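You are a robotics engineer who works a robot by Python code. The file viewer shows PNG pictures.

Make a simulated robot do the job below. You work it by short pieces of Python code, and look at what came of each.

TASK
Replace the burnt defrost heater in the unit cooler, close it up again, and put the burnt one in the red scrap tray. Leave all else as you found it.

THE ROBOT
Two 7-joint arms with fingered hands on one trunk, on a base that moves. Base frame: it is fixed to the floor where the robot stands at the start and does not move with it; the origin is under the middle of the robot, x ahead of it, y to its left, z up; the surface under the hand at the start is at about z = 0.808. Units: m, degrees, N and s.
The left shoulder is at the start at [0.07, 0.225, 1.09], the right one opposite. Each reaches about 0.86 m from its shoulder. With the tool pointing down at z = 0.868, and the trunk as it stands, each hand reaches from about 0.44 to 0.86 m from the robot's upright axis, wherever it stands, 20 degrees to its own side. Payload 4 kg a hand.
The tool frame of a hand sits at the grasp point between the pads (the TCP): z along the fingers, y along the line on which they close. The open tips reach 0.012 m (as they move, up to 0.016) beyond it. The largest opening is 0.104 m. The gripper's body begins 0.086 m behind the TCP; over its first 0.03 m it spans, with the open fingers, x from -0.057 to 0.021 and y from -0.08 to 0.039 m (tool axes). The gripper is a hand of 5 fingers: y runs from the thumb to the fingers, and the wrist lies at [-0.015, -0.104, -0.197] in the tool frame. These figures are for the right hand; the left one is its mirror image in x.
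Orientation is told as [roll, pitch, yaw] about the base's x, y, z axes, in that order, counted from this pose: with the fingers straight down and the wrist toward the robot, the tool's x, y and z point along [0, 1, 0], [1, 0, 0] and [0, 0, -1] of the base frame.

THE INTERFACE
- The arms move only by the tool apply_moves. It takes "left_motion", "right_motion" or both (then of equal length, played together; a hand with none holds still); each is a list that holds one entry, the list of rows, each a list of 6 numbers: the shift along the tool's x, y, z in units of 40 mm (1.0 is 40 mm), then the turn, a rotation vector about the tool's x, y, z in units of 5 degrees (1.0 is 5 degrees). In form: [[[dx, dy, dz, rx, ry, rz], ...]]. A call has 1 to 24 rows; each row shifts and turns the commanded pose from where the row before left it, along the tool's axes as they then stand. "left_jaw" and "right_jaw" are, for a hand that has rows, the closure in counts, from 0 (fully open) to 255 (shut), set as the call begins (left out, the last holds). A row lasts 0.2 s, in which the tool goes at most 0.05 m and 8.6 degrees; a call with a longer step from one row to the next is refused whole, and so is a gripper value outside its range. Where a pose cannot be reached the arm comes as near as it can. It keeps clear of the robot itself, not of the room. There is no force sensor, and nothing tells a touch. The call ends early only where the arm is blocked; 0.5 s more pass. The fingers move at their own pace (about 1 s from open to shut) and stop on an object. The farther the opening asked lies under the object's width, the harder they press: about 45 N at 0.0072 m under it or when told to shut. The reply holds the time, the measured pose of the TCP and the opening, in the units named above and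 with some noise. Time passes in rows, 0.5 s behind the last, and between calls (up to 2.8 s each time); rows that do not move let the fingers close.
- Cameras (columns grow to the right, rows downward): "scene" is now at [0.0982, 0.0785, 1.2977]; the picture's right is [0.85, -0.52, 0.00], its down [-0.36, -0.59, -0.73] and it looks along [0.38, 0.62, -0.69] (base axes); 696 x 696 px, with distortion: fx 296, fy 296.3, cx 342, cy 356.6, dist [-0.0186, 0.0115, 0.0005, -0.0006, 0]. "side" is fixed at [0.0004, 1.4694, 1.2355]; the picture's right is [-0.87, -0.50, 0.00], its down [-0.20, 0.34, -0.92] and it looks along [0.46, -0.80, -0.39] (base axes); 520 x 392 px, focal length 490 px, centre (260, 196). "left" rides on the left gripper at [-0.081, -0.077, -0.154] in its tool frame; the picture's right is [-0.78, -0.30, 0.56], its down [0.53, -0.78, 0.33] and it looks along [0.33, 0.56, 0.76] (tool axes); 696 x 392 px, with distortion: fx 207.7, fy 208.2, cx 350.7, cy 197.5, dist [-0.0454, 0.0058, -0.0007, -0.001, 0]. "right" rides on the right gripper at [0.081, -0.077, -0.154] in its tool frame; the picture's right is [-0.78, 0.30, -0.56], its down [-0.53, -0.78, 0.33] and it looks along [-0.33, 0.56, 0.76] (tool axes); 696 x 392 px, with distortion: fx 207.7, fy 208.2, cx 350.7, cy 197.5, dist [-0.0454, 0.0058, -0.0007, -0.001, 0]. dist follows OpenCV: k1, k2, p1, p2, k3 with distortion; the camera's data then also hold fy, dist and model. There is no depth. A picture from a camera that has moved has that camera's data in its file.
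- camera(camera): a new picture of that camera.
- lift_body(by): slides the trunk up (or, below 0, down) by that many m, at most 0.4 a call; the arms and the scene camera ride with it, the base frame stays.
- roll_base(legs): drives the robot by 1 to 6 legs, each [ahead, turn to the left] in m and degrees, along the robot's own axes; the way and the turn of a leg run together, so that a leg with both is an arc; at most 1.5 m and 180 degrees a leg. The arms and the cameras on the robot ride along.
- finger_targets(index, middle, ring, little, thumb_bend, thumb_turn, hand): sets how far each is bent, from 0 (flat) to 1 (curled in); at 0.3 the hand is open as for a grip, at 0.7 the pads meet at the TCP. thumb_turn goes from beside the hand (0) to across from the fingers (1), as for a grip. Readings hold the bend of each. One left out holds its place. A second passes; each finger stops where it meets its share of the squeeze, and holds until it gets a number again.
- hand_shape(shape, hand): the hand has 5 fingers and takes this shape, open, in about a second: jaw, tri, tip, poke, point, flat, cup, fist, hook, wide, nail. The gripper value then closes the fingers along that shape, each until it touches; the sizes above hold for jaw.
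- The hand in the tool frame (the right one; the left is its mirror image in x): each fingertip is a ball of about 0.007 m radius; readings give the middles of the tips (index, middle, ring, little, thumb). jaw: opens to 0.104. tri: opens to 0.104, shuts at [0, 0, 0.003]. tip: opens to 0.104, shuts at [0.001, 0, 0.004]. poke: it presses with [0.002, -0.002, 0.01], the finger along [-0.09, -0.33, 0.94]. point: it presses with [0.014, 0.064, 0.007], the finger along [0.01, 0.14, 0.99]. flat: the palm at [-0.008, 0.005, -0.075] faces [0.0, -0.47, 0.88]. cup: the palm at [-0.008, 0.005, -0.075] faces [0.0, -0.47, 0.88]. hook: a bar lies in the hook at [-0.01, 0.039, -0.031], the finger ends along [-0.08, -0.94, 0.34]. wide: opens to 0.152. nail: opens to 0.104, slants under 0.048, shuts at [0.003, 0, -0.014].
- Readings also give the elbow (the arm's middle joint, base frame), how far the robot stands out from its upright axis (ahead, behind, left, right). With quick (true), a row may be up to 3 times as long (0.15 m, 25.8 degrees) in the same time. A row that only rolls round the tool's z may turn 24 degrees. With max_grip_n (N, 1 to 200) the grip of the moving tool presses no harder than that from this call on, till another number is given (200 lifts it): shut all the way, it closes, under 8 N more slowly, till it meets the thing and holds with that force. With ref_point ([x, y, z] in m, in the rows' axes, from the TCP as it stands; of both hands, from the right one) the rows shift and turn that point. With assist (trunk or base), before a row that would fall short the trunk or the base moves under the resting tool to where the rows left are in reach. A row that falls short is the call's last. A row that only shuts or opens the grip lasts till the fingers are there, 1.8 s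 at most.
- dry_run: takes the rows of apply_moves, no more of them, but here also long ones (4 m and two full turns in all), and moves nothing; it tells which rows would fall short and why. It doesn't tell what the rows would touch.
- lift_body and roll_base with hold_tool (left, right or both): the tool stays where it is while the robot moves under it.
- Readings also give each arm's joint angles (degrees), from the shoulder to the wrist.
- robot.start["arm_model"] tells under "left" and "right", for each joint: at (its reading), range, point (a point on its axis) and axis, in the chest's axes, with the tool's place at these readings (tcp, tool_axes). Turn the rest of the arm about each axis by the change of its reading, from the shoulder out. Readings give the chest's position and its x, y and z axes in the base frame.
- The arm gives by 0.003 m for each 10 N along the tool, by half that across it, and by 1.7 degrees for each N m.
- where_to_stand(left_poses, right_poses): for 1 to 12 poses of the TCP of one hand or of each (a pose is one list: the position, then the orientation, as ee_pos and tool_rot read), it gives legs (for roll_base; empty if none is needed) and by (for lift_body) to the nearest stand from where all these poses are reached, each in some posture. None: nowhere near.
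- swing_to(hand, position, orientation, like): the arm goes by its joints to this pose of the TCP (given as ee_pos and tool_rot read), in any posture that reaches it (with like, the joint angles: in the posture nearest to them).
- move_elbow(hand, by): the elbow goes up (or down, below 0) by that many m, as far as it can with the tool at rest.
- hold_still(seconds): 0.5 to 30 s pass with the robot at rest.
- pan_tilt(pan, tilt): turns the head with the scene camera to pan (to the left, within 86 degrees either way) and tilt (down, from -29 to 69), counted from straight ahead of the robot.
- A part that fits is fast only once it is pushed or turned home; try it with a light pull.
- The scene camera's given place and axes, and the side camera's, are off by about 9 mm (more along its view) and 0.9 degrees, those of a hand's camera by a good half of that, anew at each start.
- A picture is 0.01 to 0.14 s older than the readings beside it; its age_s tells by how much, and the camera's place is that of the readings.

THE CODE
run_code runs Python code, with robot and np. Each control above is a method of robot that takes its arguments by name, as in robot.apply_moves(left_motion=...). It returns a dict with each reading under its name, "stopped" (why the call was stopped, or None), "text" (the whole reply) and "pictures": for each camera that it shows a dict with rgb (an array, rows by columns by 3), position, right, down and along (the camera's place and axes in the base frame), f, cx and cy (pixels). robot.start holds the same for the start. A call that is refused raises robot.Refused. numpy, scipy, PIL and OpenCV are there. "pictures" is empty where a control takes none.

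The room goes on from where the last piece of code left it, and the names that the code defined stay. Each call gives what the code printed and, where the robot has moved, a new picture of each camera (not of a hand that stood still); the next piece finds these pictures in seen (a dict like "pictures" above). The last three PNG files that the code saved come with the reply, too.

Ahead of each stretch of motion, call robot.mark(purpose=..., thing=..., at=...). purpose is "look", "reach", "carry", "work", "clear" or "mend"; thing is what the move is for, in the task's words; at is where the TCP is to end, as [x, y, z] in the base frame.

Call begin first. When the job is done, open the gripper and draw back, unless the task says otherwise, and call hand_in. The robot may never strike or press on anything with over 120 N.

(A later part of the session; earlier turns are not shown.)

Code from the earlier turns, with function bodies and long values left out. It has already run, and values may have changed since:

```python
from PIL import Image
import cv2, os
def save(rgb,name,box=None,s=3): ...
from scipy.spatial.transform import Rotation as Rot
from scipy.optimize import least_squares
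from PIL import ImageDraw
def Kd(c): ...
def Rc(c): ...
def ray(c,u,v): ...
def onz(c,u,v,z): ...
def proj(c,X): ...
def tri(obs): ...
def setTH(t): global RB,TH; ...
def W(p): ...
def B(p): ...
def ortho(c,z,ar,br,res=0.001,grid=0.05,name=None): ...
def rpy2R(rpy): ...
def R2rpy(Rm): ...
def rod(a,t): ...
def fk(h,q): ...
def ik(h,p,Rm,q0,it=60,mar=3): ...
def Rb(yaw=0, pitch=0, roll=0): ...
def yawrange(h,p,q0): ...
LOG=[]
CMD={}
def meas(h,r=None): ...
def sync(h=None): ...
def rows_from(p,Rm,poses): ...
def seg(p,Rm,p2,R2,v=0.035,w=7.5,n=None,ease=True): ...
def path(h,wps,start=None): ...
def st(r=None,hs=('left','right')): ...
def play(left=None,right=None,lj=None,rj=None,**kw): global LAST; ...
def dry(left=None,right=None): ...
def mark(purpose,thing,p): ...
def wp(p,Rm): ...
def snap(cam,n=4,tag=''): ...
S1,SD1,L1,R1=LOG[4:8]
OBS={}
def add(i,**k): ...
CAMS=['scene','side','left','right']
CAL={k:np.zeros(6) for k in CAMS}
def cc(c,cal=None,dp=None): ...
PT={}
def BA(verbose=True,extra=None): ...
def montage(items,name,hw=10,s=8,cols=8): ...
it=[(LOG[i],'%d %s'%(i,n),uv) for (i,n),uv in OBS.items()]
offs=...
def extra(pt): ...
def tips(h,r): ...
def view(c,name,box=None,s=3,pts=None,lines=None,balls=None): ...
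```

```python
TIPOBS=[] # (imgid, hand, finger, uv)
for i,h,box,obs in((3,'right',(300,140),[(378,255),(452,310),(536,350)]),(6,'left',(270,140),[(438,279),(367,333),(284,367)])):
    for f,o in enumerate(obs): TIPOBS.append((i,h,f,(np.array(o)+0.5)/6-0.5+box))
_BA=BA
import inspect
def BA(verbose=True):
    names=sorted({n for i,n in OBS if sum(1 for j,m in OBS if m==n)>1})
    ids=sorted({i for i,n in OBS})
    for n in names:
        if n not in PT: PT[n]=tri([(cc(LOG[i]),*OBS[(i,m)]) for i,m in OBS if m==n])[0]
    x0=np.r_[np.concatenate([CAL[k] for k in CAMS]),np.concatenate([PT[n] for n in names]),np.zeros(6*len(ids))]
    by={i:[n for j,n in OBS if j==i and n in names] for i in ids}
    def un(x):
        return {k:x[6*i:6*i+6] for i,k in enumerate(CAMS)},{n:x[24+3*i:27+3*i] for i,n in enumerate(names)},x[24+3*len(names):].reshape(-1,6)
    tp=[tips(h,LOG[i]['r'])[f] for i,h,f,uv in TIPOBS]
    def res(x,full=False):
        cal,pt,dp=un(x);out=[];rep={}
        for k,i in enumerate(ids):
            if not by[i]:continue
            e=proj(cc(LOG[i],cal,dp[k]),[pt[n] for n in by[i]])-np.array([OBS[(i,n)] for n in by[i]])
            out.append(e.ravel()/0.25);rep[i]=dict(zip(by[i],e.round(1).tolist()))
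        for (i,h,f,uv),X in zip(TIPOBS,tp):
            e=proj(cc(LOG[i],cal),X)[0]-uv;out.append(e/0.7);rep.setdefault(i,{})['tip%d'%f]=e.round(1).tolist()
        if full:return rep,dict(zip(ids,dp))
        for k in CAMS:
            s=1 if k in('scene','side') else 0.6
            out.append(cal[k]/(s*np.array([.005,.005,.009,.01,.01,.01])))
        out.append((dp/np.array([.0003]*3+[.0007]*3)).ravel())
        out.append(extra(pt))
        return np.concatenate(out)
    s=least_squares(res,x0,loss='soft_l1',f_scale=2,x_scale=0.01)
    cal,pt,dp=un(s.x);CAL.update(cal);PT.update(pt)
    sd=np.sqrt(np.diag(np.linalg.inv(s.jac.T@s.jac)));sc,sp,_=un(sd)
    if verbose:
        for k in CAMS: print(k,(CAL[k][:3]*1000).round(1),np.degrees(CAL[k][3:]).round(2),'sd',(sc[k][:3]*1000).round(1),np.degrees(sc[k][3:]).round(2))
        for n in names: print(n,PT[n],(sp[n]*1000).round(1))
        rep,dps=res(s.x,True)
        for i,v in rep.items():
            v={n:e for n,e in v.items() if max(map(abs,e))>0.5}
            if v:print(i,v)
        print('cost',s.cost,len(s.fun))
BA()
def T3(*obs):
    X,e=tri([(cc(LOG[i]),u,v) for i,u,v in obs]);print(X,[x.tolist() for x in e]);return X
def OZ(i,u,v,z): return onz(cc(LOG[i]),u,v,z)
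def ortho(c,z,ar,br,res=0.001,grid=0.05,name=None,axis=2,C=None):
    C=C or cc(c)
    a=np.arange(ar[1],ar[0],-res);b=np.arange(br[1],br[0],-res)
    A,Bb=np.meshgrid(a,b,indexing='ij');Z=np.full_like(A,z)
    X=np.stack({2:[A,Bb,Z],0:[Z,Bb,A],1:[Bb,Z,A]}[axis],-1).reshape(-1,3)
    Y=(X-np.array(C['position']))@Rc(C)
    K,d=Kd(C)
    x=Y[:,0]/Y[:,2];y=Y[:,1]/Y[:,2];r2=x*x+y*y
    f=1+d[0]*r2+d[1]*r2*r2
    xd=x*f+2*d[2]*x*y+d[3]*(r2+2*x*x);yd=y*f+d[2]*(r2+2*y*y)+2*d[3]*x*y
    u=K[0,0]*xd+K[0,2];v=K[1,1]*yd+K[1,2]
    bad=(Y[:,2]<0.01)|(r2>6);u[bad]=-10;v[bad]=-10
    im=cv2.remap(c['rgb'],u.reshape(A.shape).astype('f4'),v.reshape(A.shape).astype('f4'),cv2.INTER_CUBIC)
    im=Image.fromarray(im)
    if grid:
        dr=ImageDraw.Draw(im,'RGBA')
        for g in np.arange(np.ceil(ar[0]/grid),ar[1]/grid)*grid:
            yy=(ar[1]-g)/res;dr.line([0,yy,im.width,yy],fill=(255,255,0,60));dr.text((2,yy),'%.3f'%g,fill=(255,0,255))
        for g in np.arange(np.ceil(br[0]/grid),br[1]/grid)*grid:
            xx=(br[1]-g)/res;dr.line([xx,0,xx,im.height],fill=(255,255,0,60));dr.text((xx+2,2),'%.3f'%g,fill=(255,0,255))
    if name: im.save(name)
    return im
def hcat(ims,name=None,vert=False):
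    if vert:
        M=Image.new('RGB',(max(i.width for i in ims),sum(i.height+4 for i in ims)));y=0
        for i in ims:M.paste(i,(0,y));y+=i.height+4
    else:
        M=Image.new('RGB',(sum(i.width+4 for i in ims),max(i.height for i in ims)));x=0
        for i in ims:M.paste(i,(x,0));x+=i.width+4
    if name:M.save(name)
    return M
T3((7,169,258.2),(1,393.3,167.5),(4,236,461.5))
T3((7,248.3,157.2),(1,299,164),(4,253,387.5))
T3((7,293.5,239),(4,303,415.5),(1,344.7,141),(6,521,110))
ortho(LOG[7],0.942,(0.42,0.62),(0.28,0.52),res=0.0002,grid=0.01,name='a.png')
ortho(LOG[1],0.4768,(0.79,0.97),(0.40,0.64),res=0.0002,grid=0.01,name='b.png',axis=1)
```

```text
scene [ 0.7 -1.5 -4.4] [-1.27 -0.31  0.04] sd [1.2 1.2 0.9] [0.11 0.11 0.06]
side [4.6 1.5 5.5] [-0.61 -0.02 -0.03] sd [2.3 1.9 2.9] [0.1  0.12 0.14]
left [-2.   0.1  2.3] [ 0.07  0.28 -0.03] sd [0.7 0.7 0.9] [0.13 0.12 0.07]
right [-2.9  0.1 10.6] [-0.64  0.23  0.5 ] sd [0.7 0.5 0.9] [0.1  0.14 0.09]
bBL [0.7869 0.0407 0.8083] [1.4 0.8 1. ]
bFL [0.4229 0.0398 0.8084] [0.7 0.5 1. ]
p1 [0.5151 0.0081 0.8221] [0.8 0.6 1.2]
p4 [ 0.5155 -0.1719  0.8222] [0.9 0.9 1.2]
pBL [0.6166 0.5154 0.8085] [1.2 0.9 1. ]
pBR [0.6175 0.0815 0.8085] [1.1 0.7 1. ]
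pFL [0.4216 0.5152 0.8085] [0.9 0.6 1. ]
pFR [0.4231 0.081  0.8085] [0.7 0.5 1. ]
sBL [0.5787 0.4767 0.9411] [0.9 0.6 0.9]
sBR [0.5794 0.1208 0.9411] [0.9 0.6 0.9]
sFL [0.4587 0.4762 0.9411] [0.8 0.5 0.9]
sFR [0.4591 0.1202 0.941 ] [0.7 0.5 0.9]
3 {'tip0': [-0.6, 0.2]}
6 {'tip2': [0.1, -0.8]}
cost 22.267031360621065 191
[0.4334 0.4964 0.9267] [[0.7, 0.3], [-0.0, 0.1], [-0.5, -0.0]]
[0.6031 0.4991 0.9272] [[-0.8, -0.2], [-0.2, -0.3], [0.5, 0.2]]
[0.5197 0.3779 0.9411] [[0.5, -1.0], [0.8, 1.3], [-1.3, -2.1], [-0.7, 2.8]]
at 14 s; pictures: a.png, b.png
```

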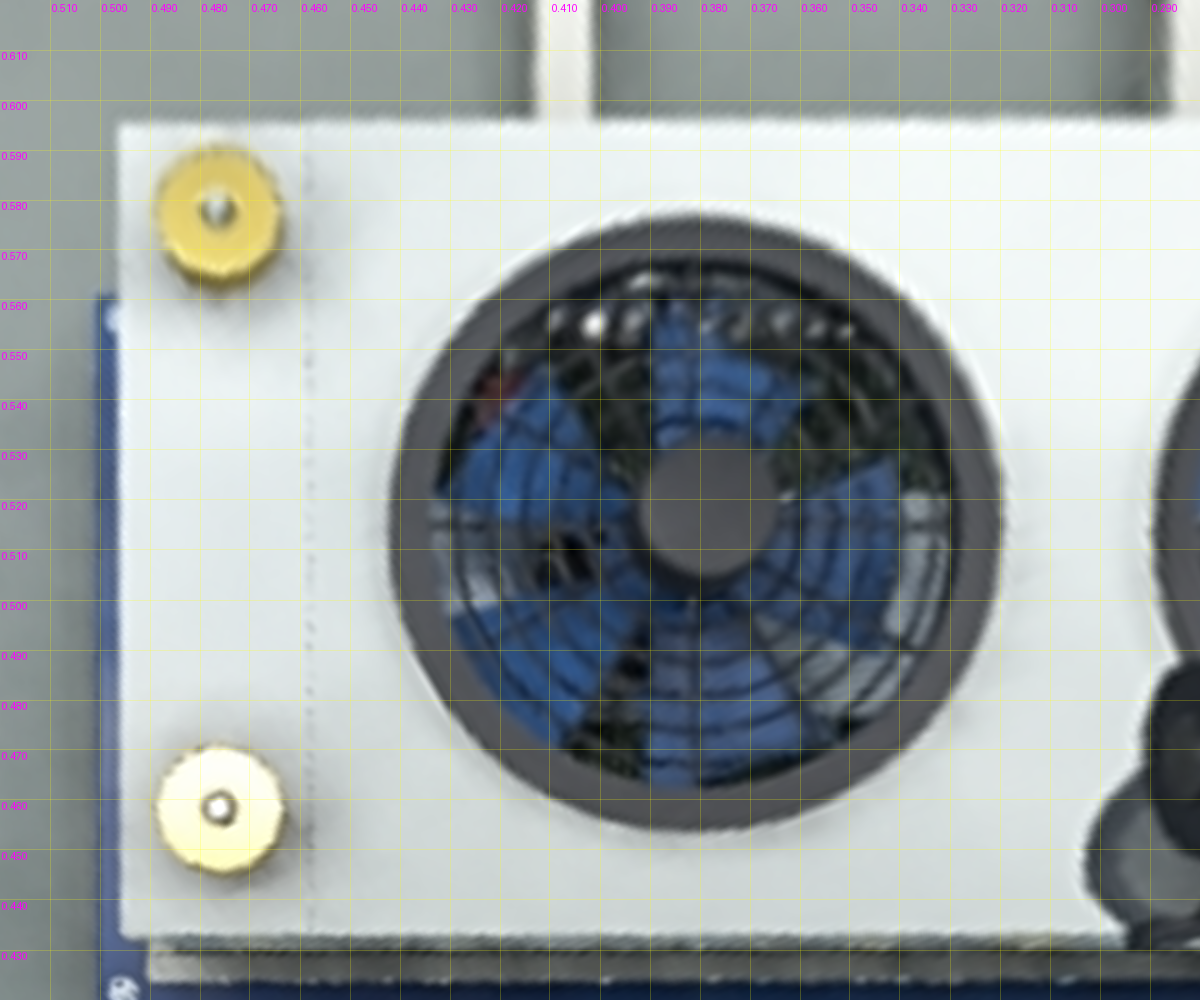

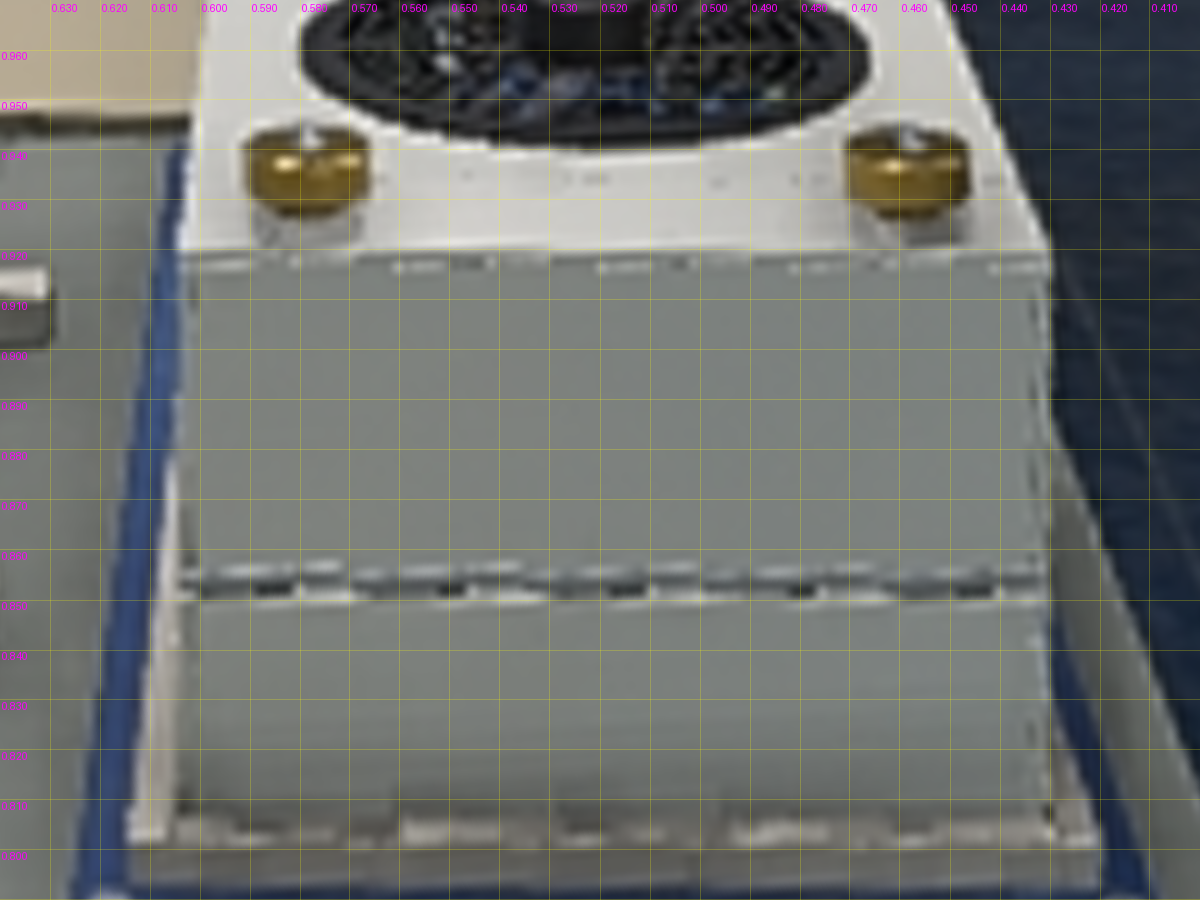

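```python
def dryp(h,poses,show=True):
    r=robot.dry_run(**{h+'_motion':[rows_from(*CMD[h],poses)]})
    if show:print(r['text'][:500].split('fingertips')[0])
    return r
for h,n,y0,ys in(('right','sFR',-30,-1),('right','sFR',-30,1),('right','sBR',-30,-1),('right','sBR',-30,1),('left','sFL',0,-1),('left','sFL',0,1),('left','sBL',0,-1),('left','sBL',0,1)):
    p=PT[n]+[0,0,0.002]
    print(h,n,y0,ys)
    dryp(h,[(p+[0,0,0.06],Rb(y0)),(p,Rb(y0))]+[(p,Rb(y0+ys*15*k)) for k in range(1,15)])
```

```text
right sFR -30 -1
every row is in reach
right 
right sFR -30 1
right hand would fall short: row 9, 10, 11, 12, 13, 14, 15, 16 (row 9: joint 3, 7 at its end (1 is at the shoulder); short by 0.001 m and 13.0 degrees; another posture of the arm reaches the last pose; with assist the robot looks for a place from which the rows are in reach)
right 
right sBR -30 -1
every row is in reach
right 
right sBR -30 1
right hand would fall short: row 8, 9, 10, 11, 12, 13, 14, 15, 16 (row 8: joint 7 at its end (1 is at the shoulder); short by 0.0 m and 11.0 degrees; another posture of the arm reaches the last pose; with assist the robot looks for a place from which the rows are in reach)
right 
left sFL 0 -1
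left hand would fall short: row 1, 2, 3, 4, 5, 6, 16 (row 1: joint 4 at its end (1 is at the shoulder); short by 0.256 m and 0.0 degrees; the last pose is in reach with the trunk moved by -0.1 m; with assist the robot looks for a place from which the rows are in reach)
left 
left sFL 0 1
left hand would fall short: row 1, 2, 3, 4, 5, 6, 7, 8, 9, 10, 11, 12, 13, 14, 15 (row 1: joint 4 at its end (1 is at the shoulder); short by 0.256 m and 0.0 degrees; another posture of the arm reaches the last pose; with assist the robot looks for a place from which the rows are in reach)
left 
left sBL 0 -1
left hand would fall short: row 1 (row 1: joint 4 at its end (1 is at the shoulder); short by 0.298 m and 0.0 degrees; another posture of the arm reaches the last pose; with assist the robot looks for a place from which the rows are in reach)
left 
left sBL 0 1
left hand would fall short: row 1, 6, 7, 8, 9, 10, 11, 12, 13, 14, 15, 16 (row 1: joint 4 at its end (1 is at the shoulder); short by 0.298 m and 0.0 degrees; another posture of the arm reaches the last pose; with assist the robot looks for a place from which the rows are in reach)
left
at 14 s; pictures: scene, side
```

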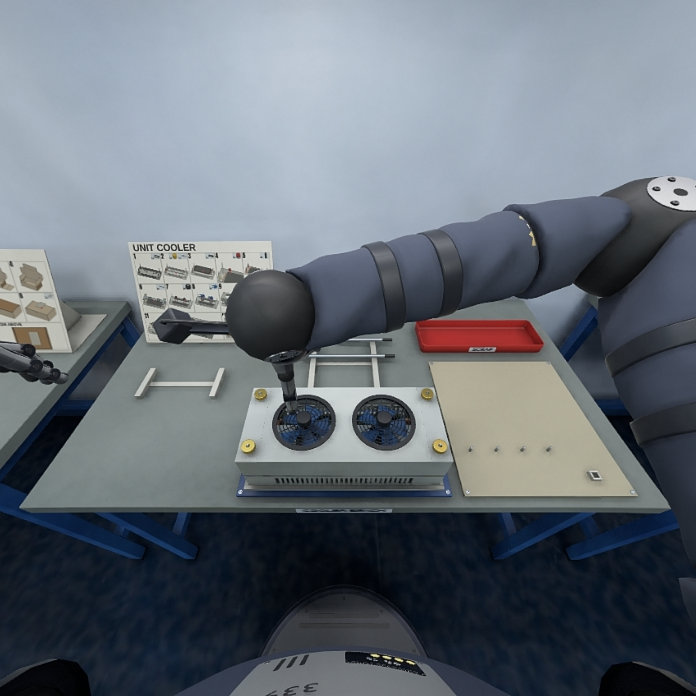

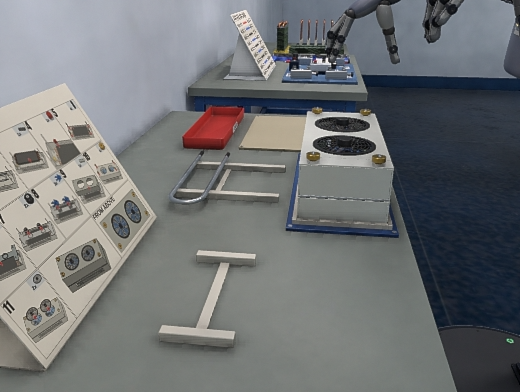

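```python
mark('reach','front right cover nut',PT['sFR'])
LAST=robot.hand_shape(shape='tri',hand='right')
print(LAST['right_fingertips'],LAST['right_finger_gap'])
p=PT['sFR']
play(right=path('right',[((0.47,0.17,1.02),Rb(-75),dict(w=8.4))]),rj=130)
print(LAST['right_fingertips'],LAST['right_finger_gap'])
snap('right',tag='to FR')
play(right=path('right',[(p+[0,0,0.025],Rb(-120),dict(w=8.4))]),rj=155)
print(LAST['right_fingertips'],LAST['right_finger_gap'])
snap('right',tag='over FR');snap('scene',tag='over FR');st(hs=['right'])
```

```text
[[0.0092, 0.0578, 0.0029], [-0.0087, 0.0592, 0.0038], [-0.0248, -0.0071, -0.0529], [-0.0373, -0.0091, -0.0539], [-0.0007, -0.0599, 0.0016]] 0.102
[[0.0091, 0.0326, 0.0043], [-0.0084, 0.0325, 0.0035], [-0.0245, -0.007, -0.0552], [-0.0355, -0.0083, -0.0616], [-0.0007, -0.0334, 0.0026]] 0.0502
[[0.0078, 0.0287, 0.0036], [-0.0089, 0.0265, 0.004], [-0.0245, -0.007, -0.0552], [-0.0368, -0.008, -0.0606], [0.0007, -0.0277, 0.0033]] 0.0402
right p [0.4594 0.1204 0.9671] rpy [   0.    -0.2 -120.1] err mm [0.2 0.2 1.1] deg [-0.2  0.1 -0.1] gap 0.0402 q [104.7, 24.7, -121.4, 109.6, -72.9, 97.5, 17.8]
t 18.8 stopped None chest [0.0607 0.298  1.2389] base [-0.0571, 0.298, 22.9]
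at 19 s; pictures: scene, right, side
```

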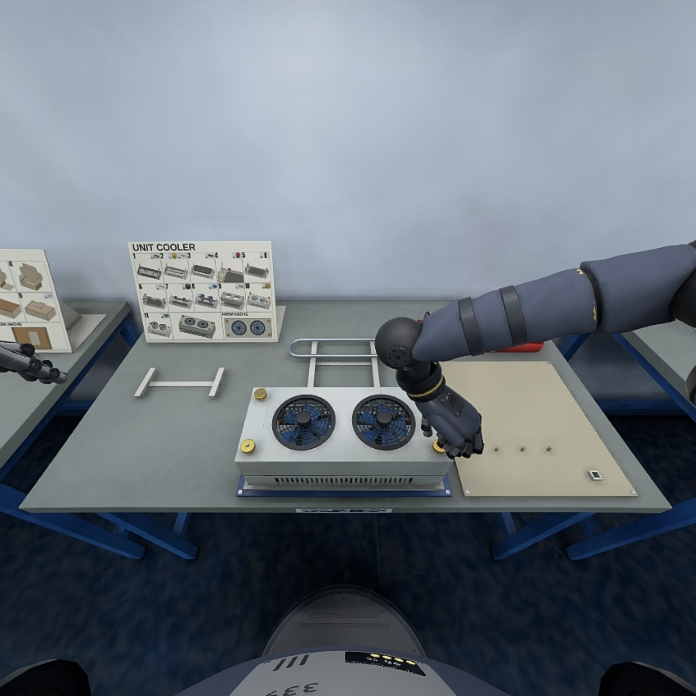

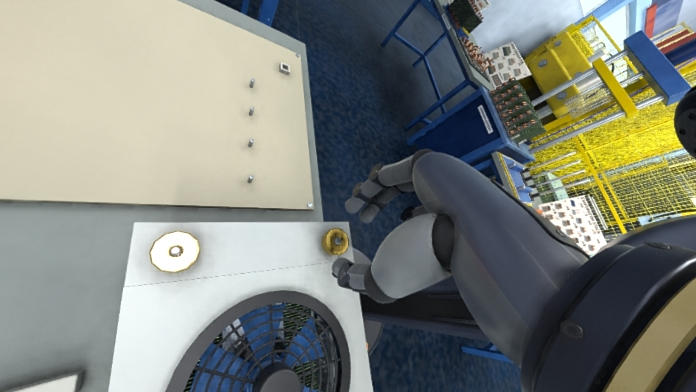

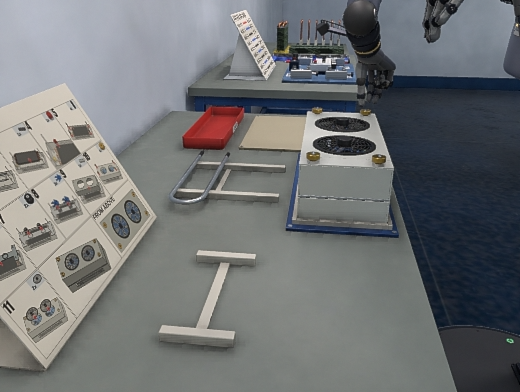

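```python
for n,k in(('p2',1),('p3',2)): PT[n]=PT['p1']+(PT['p4']-PT['p1'])*k/3
PT['bFR']=OZ(4,*OBS[(4,'bFR')],0.8085);PT['bBR']=OZ(3,*OBS[(3,'bBR')],0.8085)
def cand(ids,names,name='a.png',hw=12,s=7):
    global CAND
    CAND=[]
    for i in ids:
        c=LOG[i];H,Wd=c['rgb'].shape[:2];C=cc(c)
        for n in names:
            if (PT[n]-C['position'])@C['along']<0.03:continue
            uv=proj(C,PT[n])[0]
            if 5<uv[0]<Wd-5 and 5<uv[1]<H-5: CAND.append((i,n,uv))
    montage([(LOG[i],'%d:%d %s'%(k,i,n),uv) for k,(i,n,uv) in enumerate(CAND)],name,hw=hw,s=s,cols=8)
cand([8,9],['sFR','sBR','p1','p2','p3','p4','bFL','bFR','bBL','bBR'],hw=13,s=7)
view(LOG[9],'b.png',(130,180,400,310),5,balls=tips('right',LOG[9]['r']),pts=[PT['sFR'],PT['sBR']])
save(LOG[10]['rgb'],'c.png',(120,235,290,350),8)
```

```text
at 19 s; pictures: a.png, b.png, c.png
```

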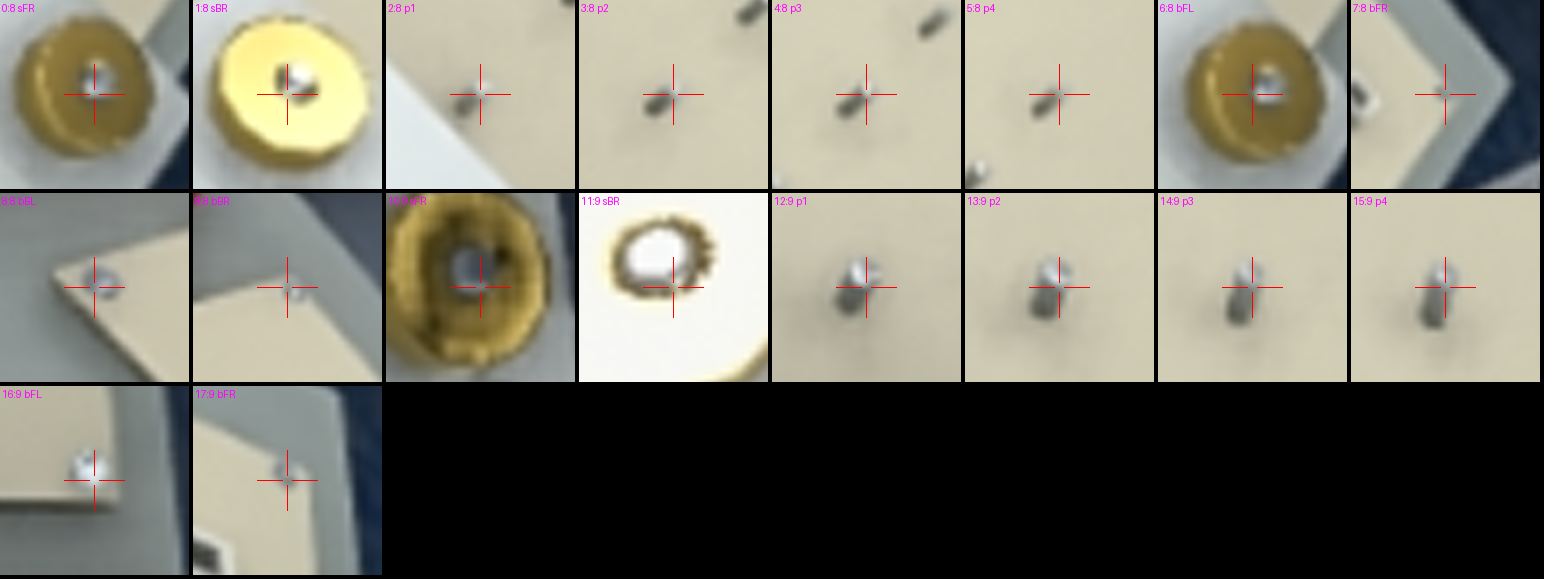

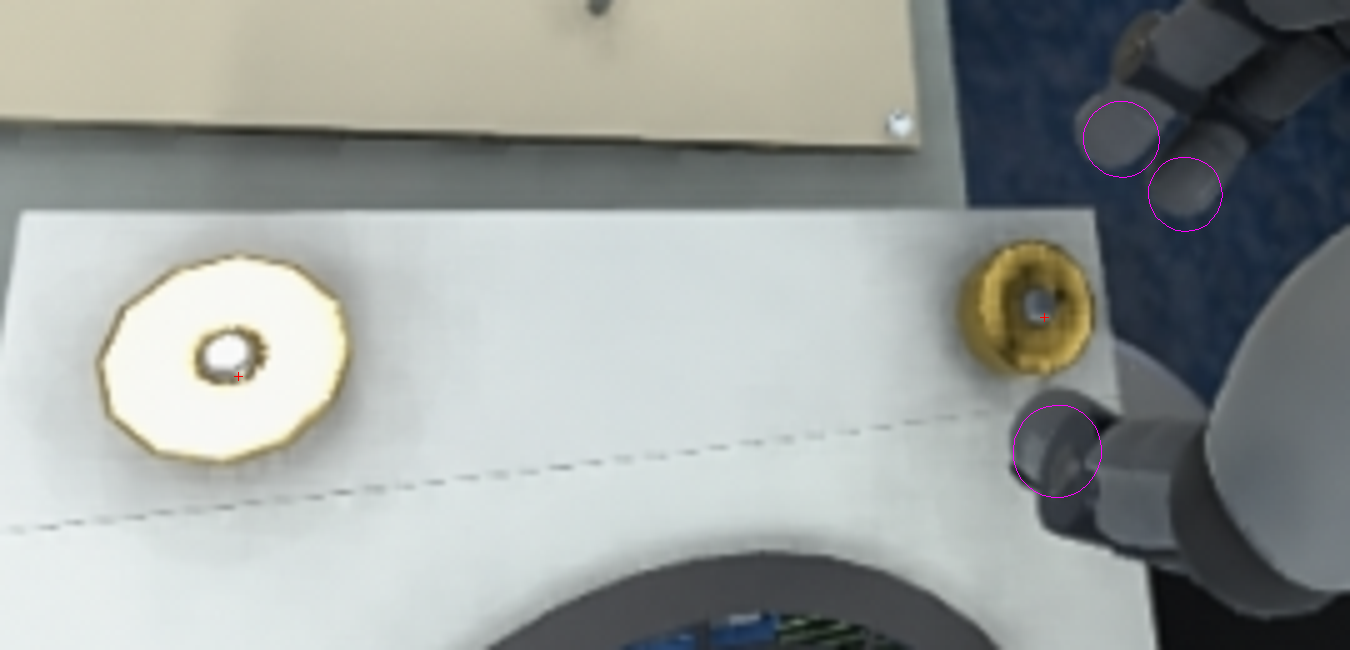

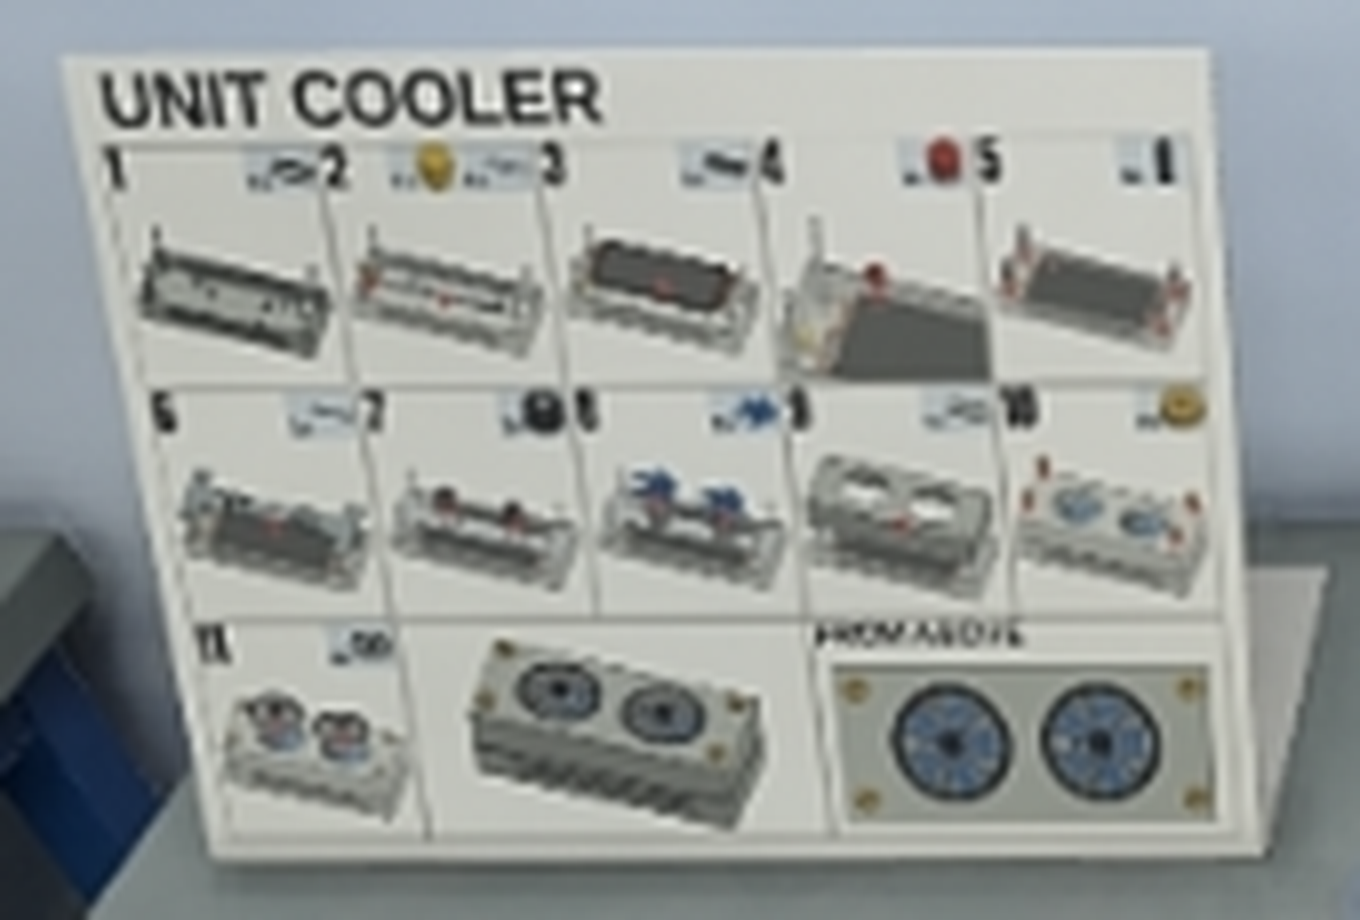

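```python
def take(d,s=7):
    for k,o in d.items():
        i,n,uv=CAND[k];OBS[(i,n)]=uv+np.array(o)/s
take({0:(2,-11),1:(7,-10),2:(0,-3),3:(-2,-3),4:(-2,-2),5:(-3,-1),7:(-2,0),8:(7,-3),9:(5,5),12:(-4,-14),13:(-3,-14),14:(-3,-13),15:(-3,-12),16:(-4,-11),17:(-1,-8)})
add(9,sFR=(337.0,241.2),sBR=(175.6,250.7))
src=inspect.getsource(BA) if False else None
import types
def BA(verbose=True,sp_=0.0004,sr_=0.0012):
    names=sorted({n for i,n in OBS if sum(1 for j,m in OBS if m==n)>1})
    ids=sorted({i for i,n in OBS})
    for n in names:
        if n not in PT: PT[n]=tri([(cc(LOG[i]),*OBS[(i,m)]) for i,m in OBS if m==n])[0]
    x0=np.r_[np.concatenate([CAL[k] for k in CAMS]),np.concatenate([PT[n] for n in names]),np.zeros(6*len(ids))]
    by={i:[n for j,n in OBS if j==i and n in names] for i in ids}
    def un(x):
        return {k:x[6*i:6*i+6] for i,k in enumerate(CAMS)},{n:x[24+3*i:27+3*i] for i,n in enumerate(names)},x[24+3*len(names):].reshape(-1,6)
    tp=[tips(h,LOG[i]['r'])[f] for i,h,f,uv in TIPOBS]
    def res(x,full=False):
        cal,pt,dp=un(x);out=[];rep={}
        for k,i in enumerate(ids):
            if not by[i]:continue
            e=proj(cc(LOG[i],cal,dp[k]),[pt[n] for n in by[i]])-np.array([OBS[(i,n)] for n in by[i]])
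            out.append(e.ravel()/0.25);rep[i]=dict(zip(by[i],e.round(1).tolist()))
        for (i,h,f,uv),X in zip(TIPOBS,tp):
            e=proj(cc(LOG[i],cal),X)[0]-uv;out.append(e/1.0);rep.setdefault(i,{})['tip%d'%f]=e.round(1).tolist()
        if full:return rep,dict(zip(ids,dp))
        for k in CAMS:
            s=1 if k in('scene','side') else 0.6
            out.append(cal[k]/(s*np.array([.005,.005,.009,.01,.01,.01])))
        out.append((dp/np.array([sp_]*3+[sr_]*3)).ravel())
        out.append(extra(pt))
        return np.concatenate(out)
    s=least_squares(res,x0,loss='soft_l1',f_scale=2,x_scale=0.01)
    cal,pt,dp=un(s.x);CAL.update(cal);PT.update(pt)
    sd=np.sqrt(np.diag(np.linalg.inv(s.jac.T@s.jac)));sc,sp,_=un(sd)
    rep,dps=res(s.x,True)
    for i in ids: LOG[i]['dp']=dps[i]
    if verbose:
        for k in CAMS: print(k,(CAL[k][:3]*1000).round(1),np.degrees(CAL[k][3:]).round(2),'sd',(sc[k][:3]*1000).round(1),np.degrees(sc[k][3:]).round(2))
        for n in names: print(n,PT[n],(sp[n]*1000).round(1))
        for i,v in rep.items():
            v={n:e for n,e in v.items() if max(map(abs,e))>0.5}
            print(i,LOG[i]['cam'],(dps[i][:3]*1000).round(1),np.degrees(dps[i][3:]).round(2),v)
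        print('cost',s.cost,len(s.fun))
BA()
```

```text
scene [ 2.3 -1.1 -5. ] [-1.25 -0.34  0.08] sd [1.2 1.2 0.9] [0.11 0.11 0.08]
side [4.1 1.9 8.5] [-0.55  0.03 -0.06] sd [2.4 1.8 2.8] [0.11 0.13 0.14]
left [-1.5 -0.7  2. ] [ 0.04  0.3  -0.02] sd [0.8 0.8 0.8] [0.13 0.12 0.09]
right [-2.7  0.6 10.9] [-0.64  0.34  0.43] sd [0.6 0.5 0.7] [0.08 0.09 0.08]
bBL [0.7858 0.039  0.8086] [0.9 0.7 0.9]
bBR [ 0.7882 -0.3051  0.8087] [1.3 1.5 0.9]
bFL [0.4227 0.0384 0.8086] [0.4 0.4 0.9]
bFR [ 0.4233 -0.3062  0.8086] [0.8 1.1 0.9]
p1 [0.5148 0.0067 0.8222] [0.5 0.5 0.9]
p2 [ 0.5149 -0.0535  0.8221] [0.6 0.7 0.9]
p3 [ 0.5152 -0.1133  0.8221] [0.6 0.8 0.9]
p4 [ 0.5153 -0.1733  0.8221] [0.6 0.7 0.9]
pBL [0.6164 0.5142 0.8087] [0.9 0.9 0.9]
pBR [0.6168 0.0799 0.8086] [0.8 0.6 0.9]
pFL [0.4217 0.5139 0.8086] [0.7 0.6 0.9]
pFR [0.4229 0.0795 0.8086] [0.4 0.4 0.9]
sBL [0.5787 0.4755 0.941 ] [0.7 0.6 0.8]
sBR [0.5793 0.119  0.9411] [0.4 0.4 0.7]
sFL [0.4588 0.475  0.941 ] [0.6 0.5 0.7]
sFR [0.4592 0.1188 0.941 ] [0.4 0.4 0.7]
0 scene [-0.1  0.1 -0. ] [-0.02  0.05  0.03] {}
1 side [-0. -0. -0.] [ 0.01  0.   -0.  ] {}
2 left [ 0.2 -0.4  0. ] [-0.05 -0.02 -0.02] {}
3 right [ 0.1 -0.1 -0.1] [ 0.03  0.   -0.07] {'tip0': [-1.1, -0.3], 'tip1': [-0.3, -1.0]}
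4 scene [ 0.  -0.1  0. ] [-0.01 -0.03 -0.03] {}
6 left [-0.1  0.  -0. ] [ 0.    0.03 -0.01] {'tip0': [-0.7, 1.0], 'tip1': [-0.4, 1.0]}
7 right [ 0.2 -0.1  0.1] [ 0.01 -0.   -0.04] {}
8 right [0.  0.7 0.1] [-0.07 -0.01  0.02] {}
9 right [-0.3  0.1 -0.1] [0.09 0.02 0.04] {}
cost 36.41185681051442 245
at 19 s; pictures: none, as the robot has not moved
```

```python
def nutpose(c,yaw,z,off=0.0008):
    Rm=Rb(yaw);p=np.array([c[0],c[1],z])-off*Rm[:,1];return p,Rm
def turn(c,y0,y1,z0,z1,step=20,off=0.0008):
    n=max(1,int(np.ceil(abs(y1-y0)/step)))
    return [nutpose(c,y0+(y1-y0)*s,z0+(z1-z0)*s,off) for s in np.arange(1,n+1)/n]
def grip(h,j,f=None,n=1):
    kw={} if f is None else dict(max_grip_n=f)
    return play(**{h:[CMD[h]]*n,h[0]+'j':j},**kw)
c=PT['sFR']
play(right=path('right',[nutpose(c,-120,0.9405)+(dict(n=3),)]))
st(hs=['right'])
grip('right',255,25)
print(LAST['right_fingertips']);st(hs=['right'])
g0=snap('right',tag='FR gripped');s0=snap('side',tag='FR gripped')
mark('work','front right cover nut',c)
try:
    play(right=turn(c,-120,-60,0.9405,0.941,step=15))
except robot.Refused as e: print(e)
print(LAST['right_fingertips']);st(hs=['right'])
g1=snap('right',tag='FR turned');s1=snap('side',tag='FR turned')
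hcat([view(g,None,(300,180,400,280),7,balls=tips('right',g['r']),pts=[c]) for g in(g0,g1)],'a.png')
hcat([view(g,None,(340,85,395,130),12,pts=[c]) for g in(s0,s1)],'b.png')
```

```text
right p [0.4615 0.1195 0.9414] rpy [   0.2   -0.2 -119.9] err mm [1.8 0.  0.9] deg [-0.3 -0.1  0.1] gap 0.0405 q [101.6, 23.8, -122.7, 108.0, -75.7, 95.6, 17.8]
t 19.8 stopped None chest [0.0608 0.298  1.2389] base [-0.0571, 0.298, 22.9]
[[0.0095, 0.0156, 0.0038], [-0.0087, 0.0152, 0.0033], [-0.0245, -0.007, -0.0552], [-0.0359, -0.0076, -0.0612], [0.001, -0.0203, 0.0037]]
right p [0.4612 0.1192 0.9417] rpy [   0.1   -0.2 -120. ] err mm [ 1.6 -0.3  1.2] deg [-0.2  0.   0. ] gap 0.0194 q [101.7, 23.9, -122.7, 108.0, -75.7, 95.6, 17.8]
t 21.1 stopped None chest [0.0607 0.298  1.2389] base [-0.0571, 0.298, 22.9]
[[0.0096, 0.0125, 0.0036], [-0.0104, 0.0096, 0.0033], [-0.0242, -0.0065, -0.065], [-0.0361, -0.0061, -0.0704], [0.0027, -0.0124, 0.002]]
right p [0.4583 0.1215 0.9403] rpy [ -0.2   0.1 -59.7] err mm [-0.5  2.  -0.7] deg [-0.   0.2  0.3] gap 0.0125 q [107.8, 23.9, -130.2, 129.5, -108.7, 90.2, -14.7]
t 22.4 stopped None chest [0.0611 0.2982 1.2384] base [-0.0571, 0.298, 22.9]
at 22 s; pictures: scene, right, side, a.png, b.png
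```

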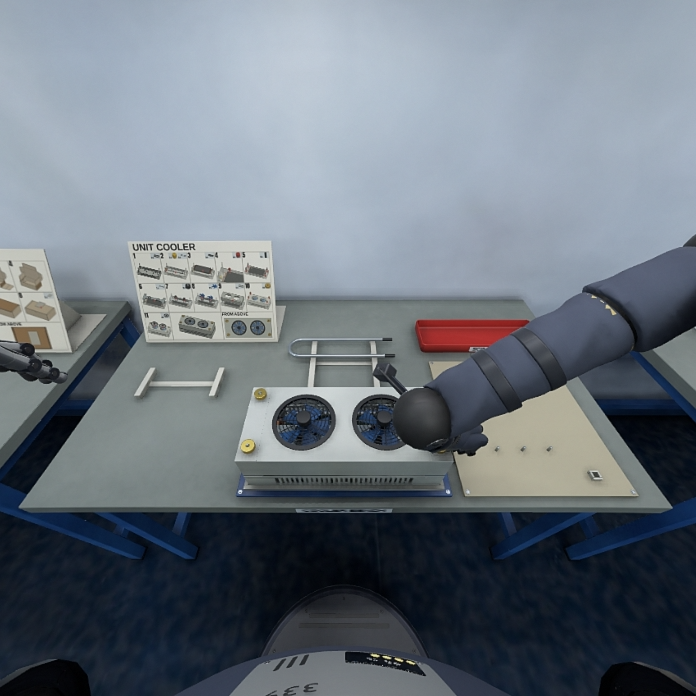

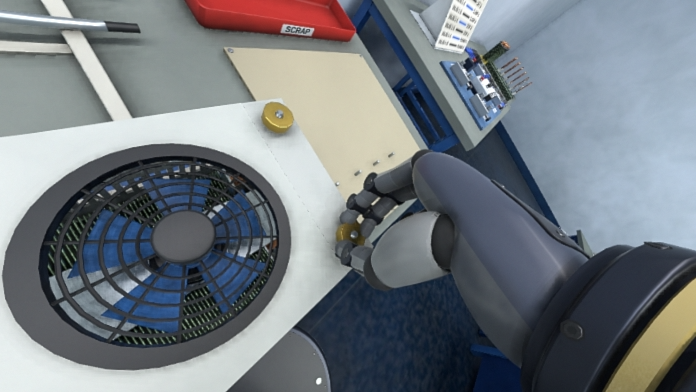

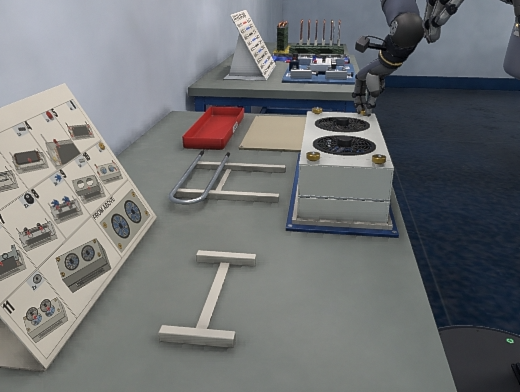

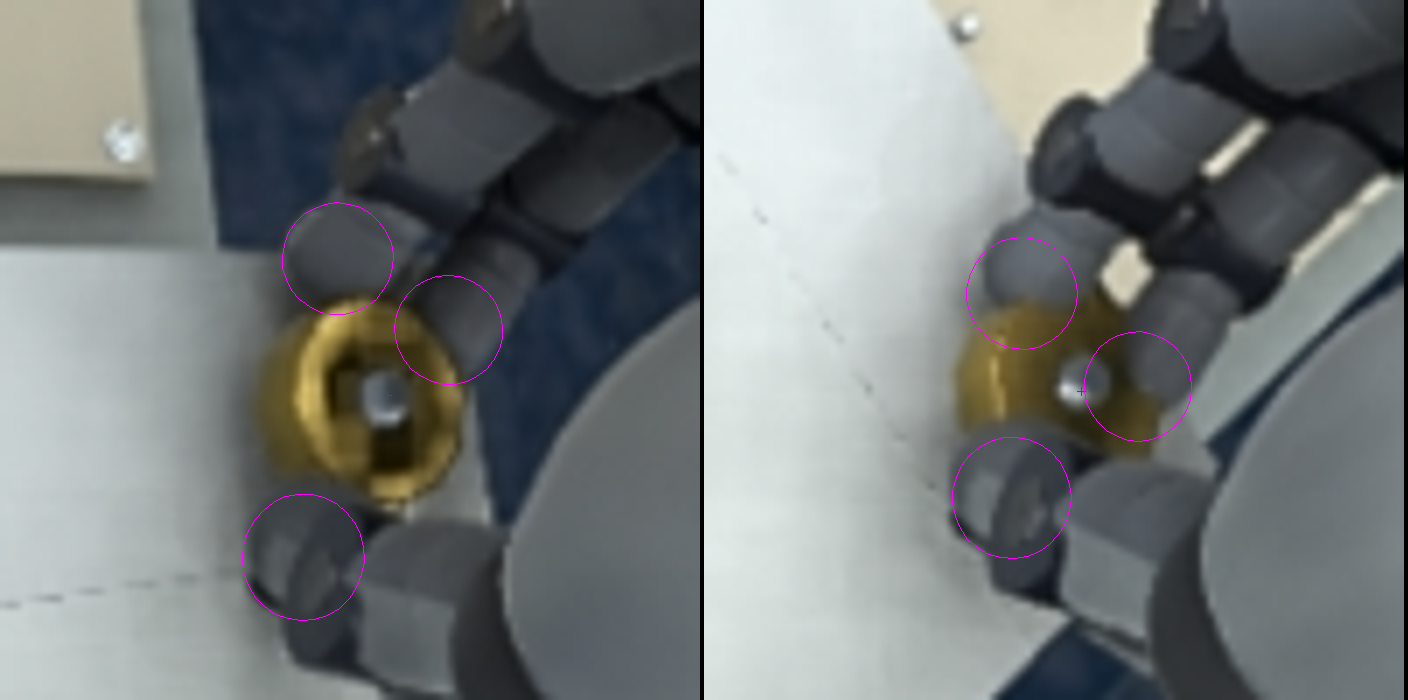

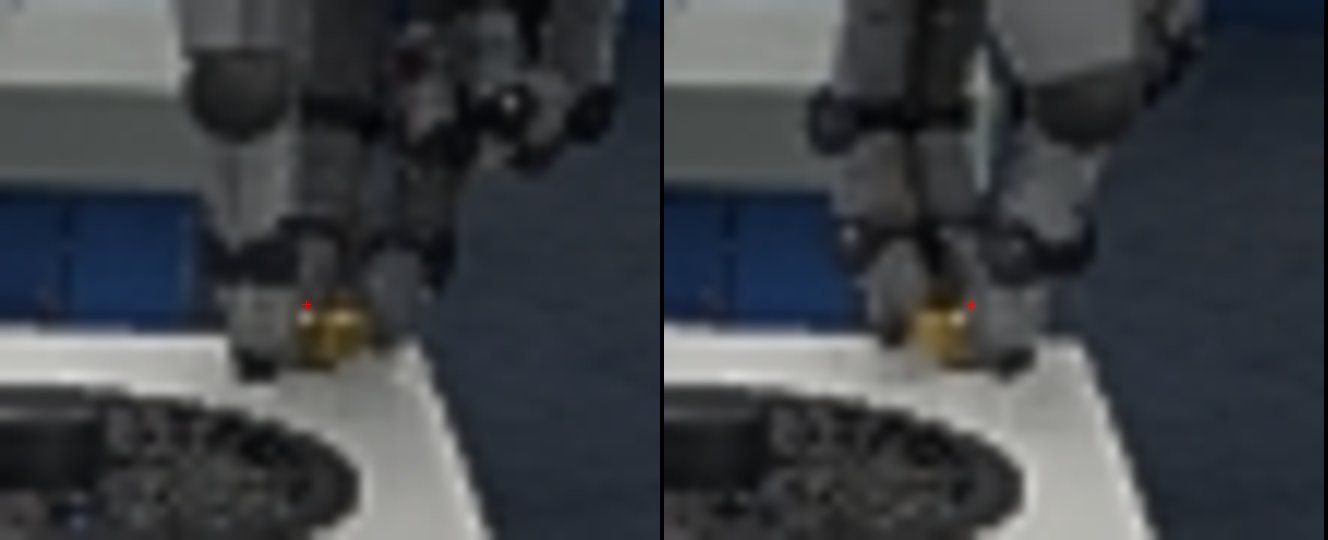

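```python
print(LAST['text'])
play(right=[nutpose(c,-60,0.942),nutpose(c,-60,0.943),nutpose(c,-60,0.944)],rj=255,max_grip_n=10)
print(LAST['right_fingertips'],LAST['right_bend']);st(hs=['right'])
g2=snap('right',tag='FR pull');s2=snap('side',tag='FR pull')
hcat([view(g,None,(320,200,390,280),10,pts=[c]) for g in(g1,g2)],'a.png')
hcat([view(g,None,(340,85,395,130),12,pts=[c]) for g in(s1,s2)],'b.png')
```

```text
t: 22.4
left_ee_pos: [0.0895, 0.7469, 1.1729]
left_tool_rot: [0.0, 0.0, 22.8]
left_finger_gap: 0.1037
left_shape: jaw
left_bend: [0.3, 0.3, 0.3, 0.3, 0.3, 0.97]
left_fingertips: [[-0.006, 0.058, 0.0027], [0.0112, 0.0583, 0.0041], [0.0274, 0.0615, 0.0003], [0.0434, 0.057, -0.0195], [0.0003, -0.0591, 0.0021]]
left_joint angles: [67.1, 117.9, -37.7, 143.4, 101.5, -68.5, 35.4]
left_elbow: [-0.3144, 0.757, 1.3075]
right_ee_pos: [0.3754, 0.2896, 0.9403]
right_tool_rot: [-0.2, 0.1, -36.9]
right_finger_gap: 0.0125
right_shape: tri
right_bend: [0.66, 0.69, 1.0, 1.0, 0.64, 1.0]
right_fingertips: [[0.0096, 0.0125, 0.0036], [-0.0104, 0.0096, 0.0033], [-0.0242, -0.0065, -0.065], [-0.0361, -0.0061, -0.0704], [0.0027, -0.0124, 0.002]]
right_joint angles: [107.8, 23.9, -130.2, 129.5, -108.7, 90.2, -14.7]
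right_elbow: [0.4124, 0.1215, 1.3198]
right joints allow a turn about the tool's z of: [230.0, -110.0]
trunk travel left (down, up): [-0.735, 0.205]
robot x, y, heading: [-0.0571, 0.298, 22.9]
stands out: [0.438, 0.27, 0.601, 0.42]
chest position: [-0.0592, 0.2986, 1.2384]
chest axes: [[0.9217, 0.3879, -0.0005], [-0.3879, 0.9217, -0.0002], [0.0003, 0.0004, 1.0]]
head pan, tilt: [0.1, 45.0]
[[0.0091, 0.0125, 0.0033], [-0.0081, 0.012, 0.0041], [-0.0255, -0.0044, -0.0663], [-0.0369, -0.0044, -0.0713], [-0.0011, -0.0148, 0.0029]] [0.66, 0.66, 1.0, 1.0, 0.64, 1.0]
right p [0.4598 0.1194 0.9432] rpy [ -0.2   0.  -59.8] err mm [ 0.9 -0.1 -0.8] deg [-0.1  0.2  0.2] gap 0.013 q [108.0, 24.0, -130.1, 129.5, -108.4, 90.3, -14.8]
t 23.5 stopped None chest [0.062  0.2982 1.2374] base [-0.0571, 0.298, 22.9]
at 23 s; pictures: scene, side, a.png, b.png
```

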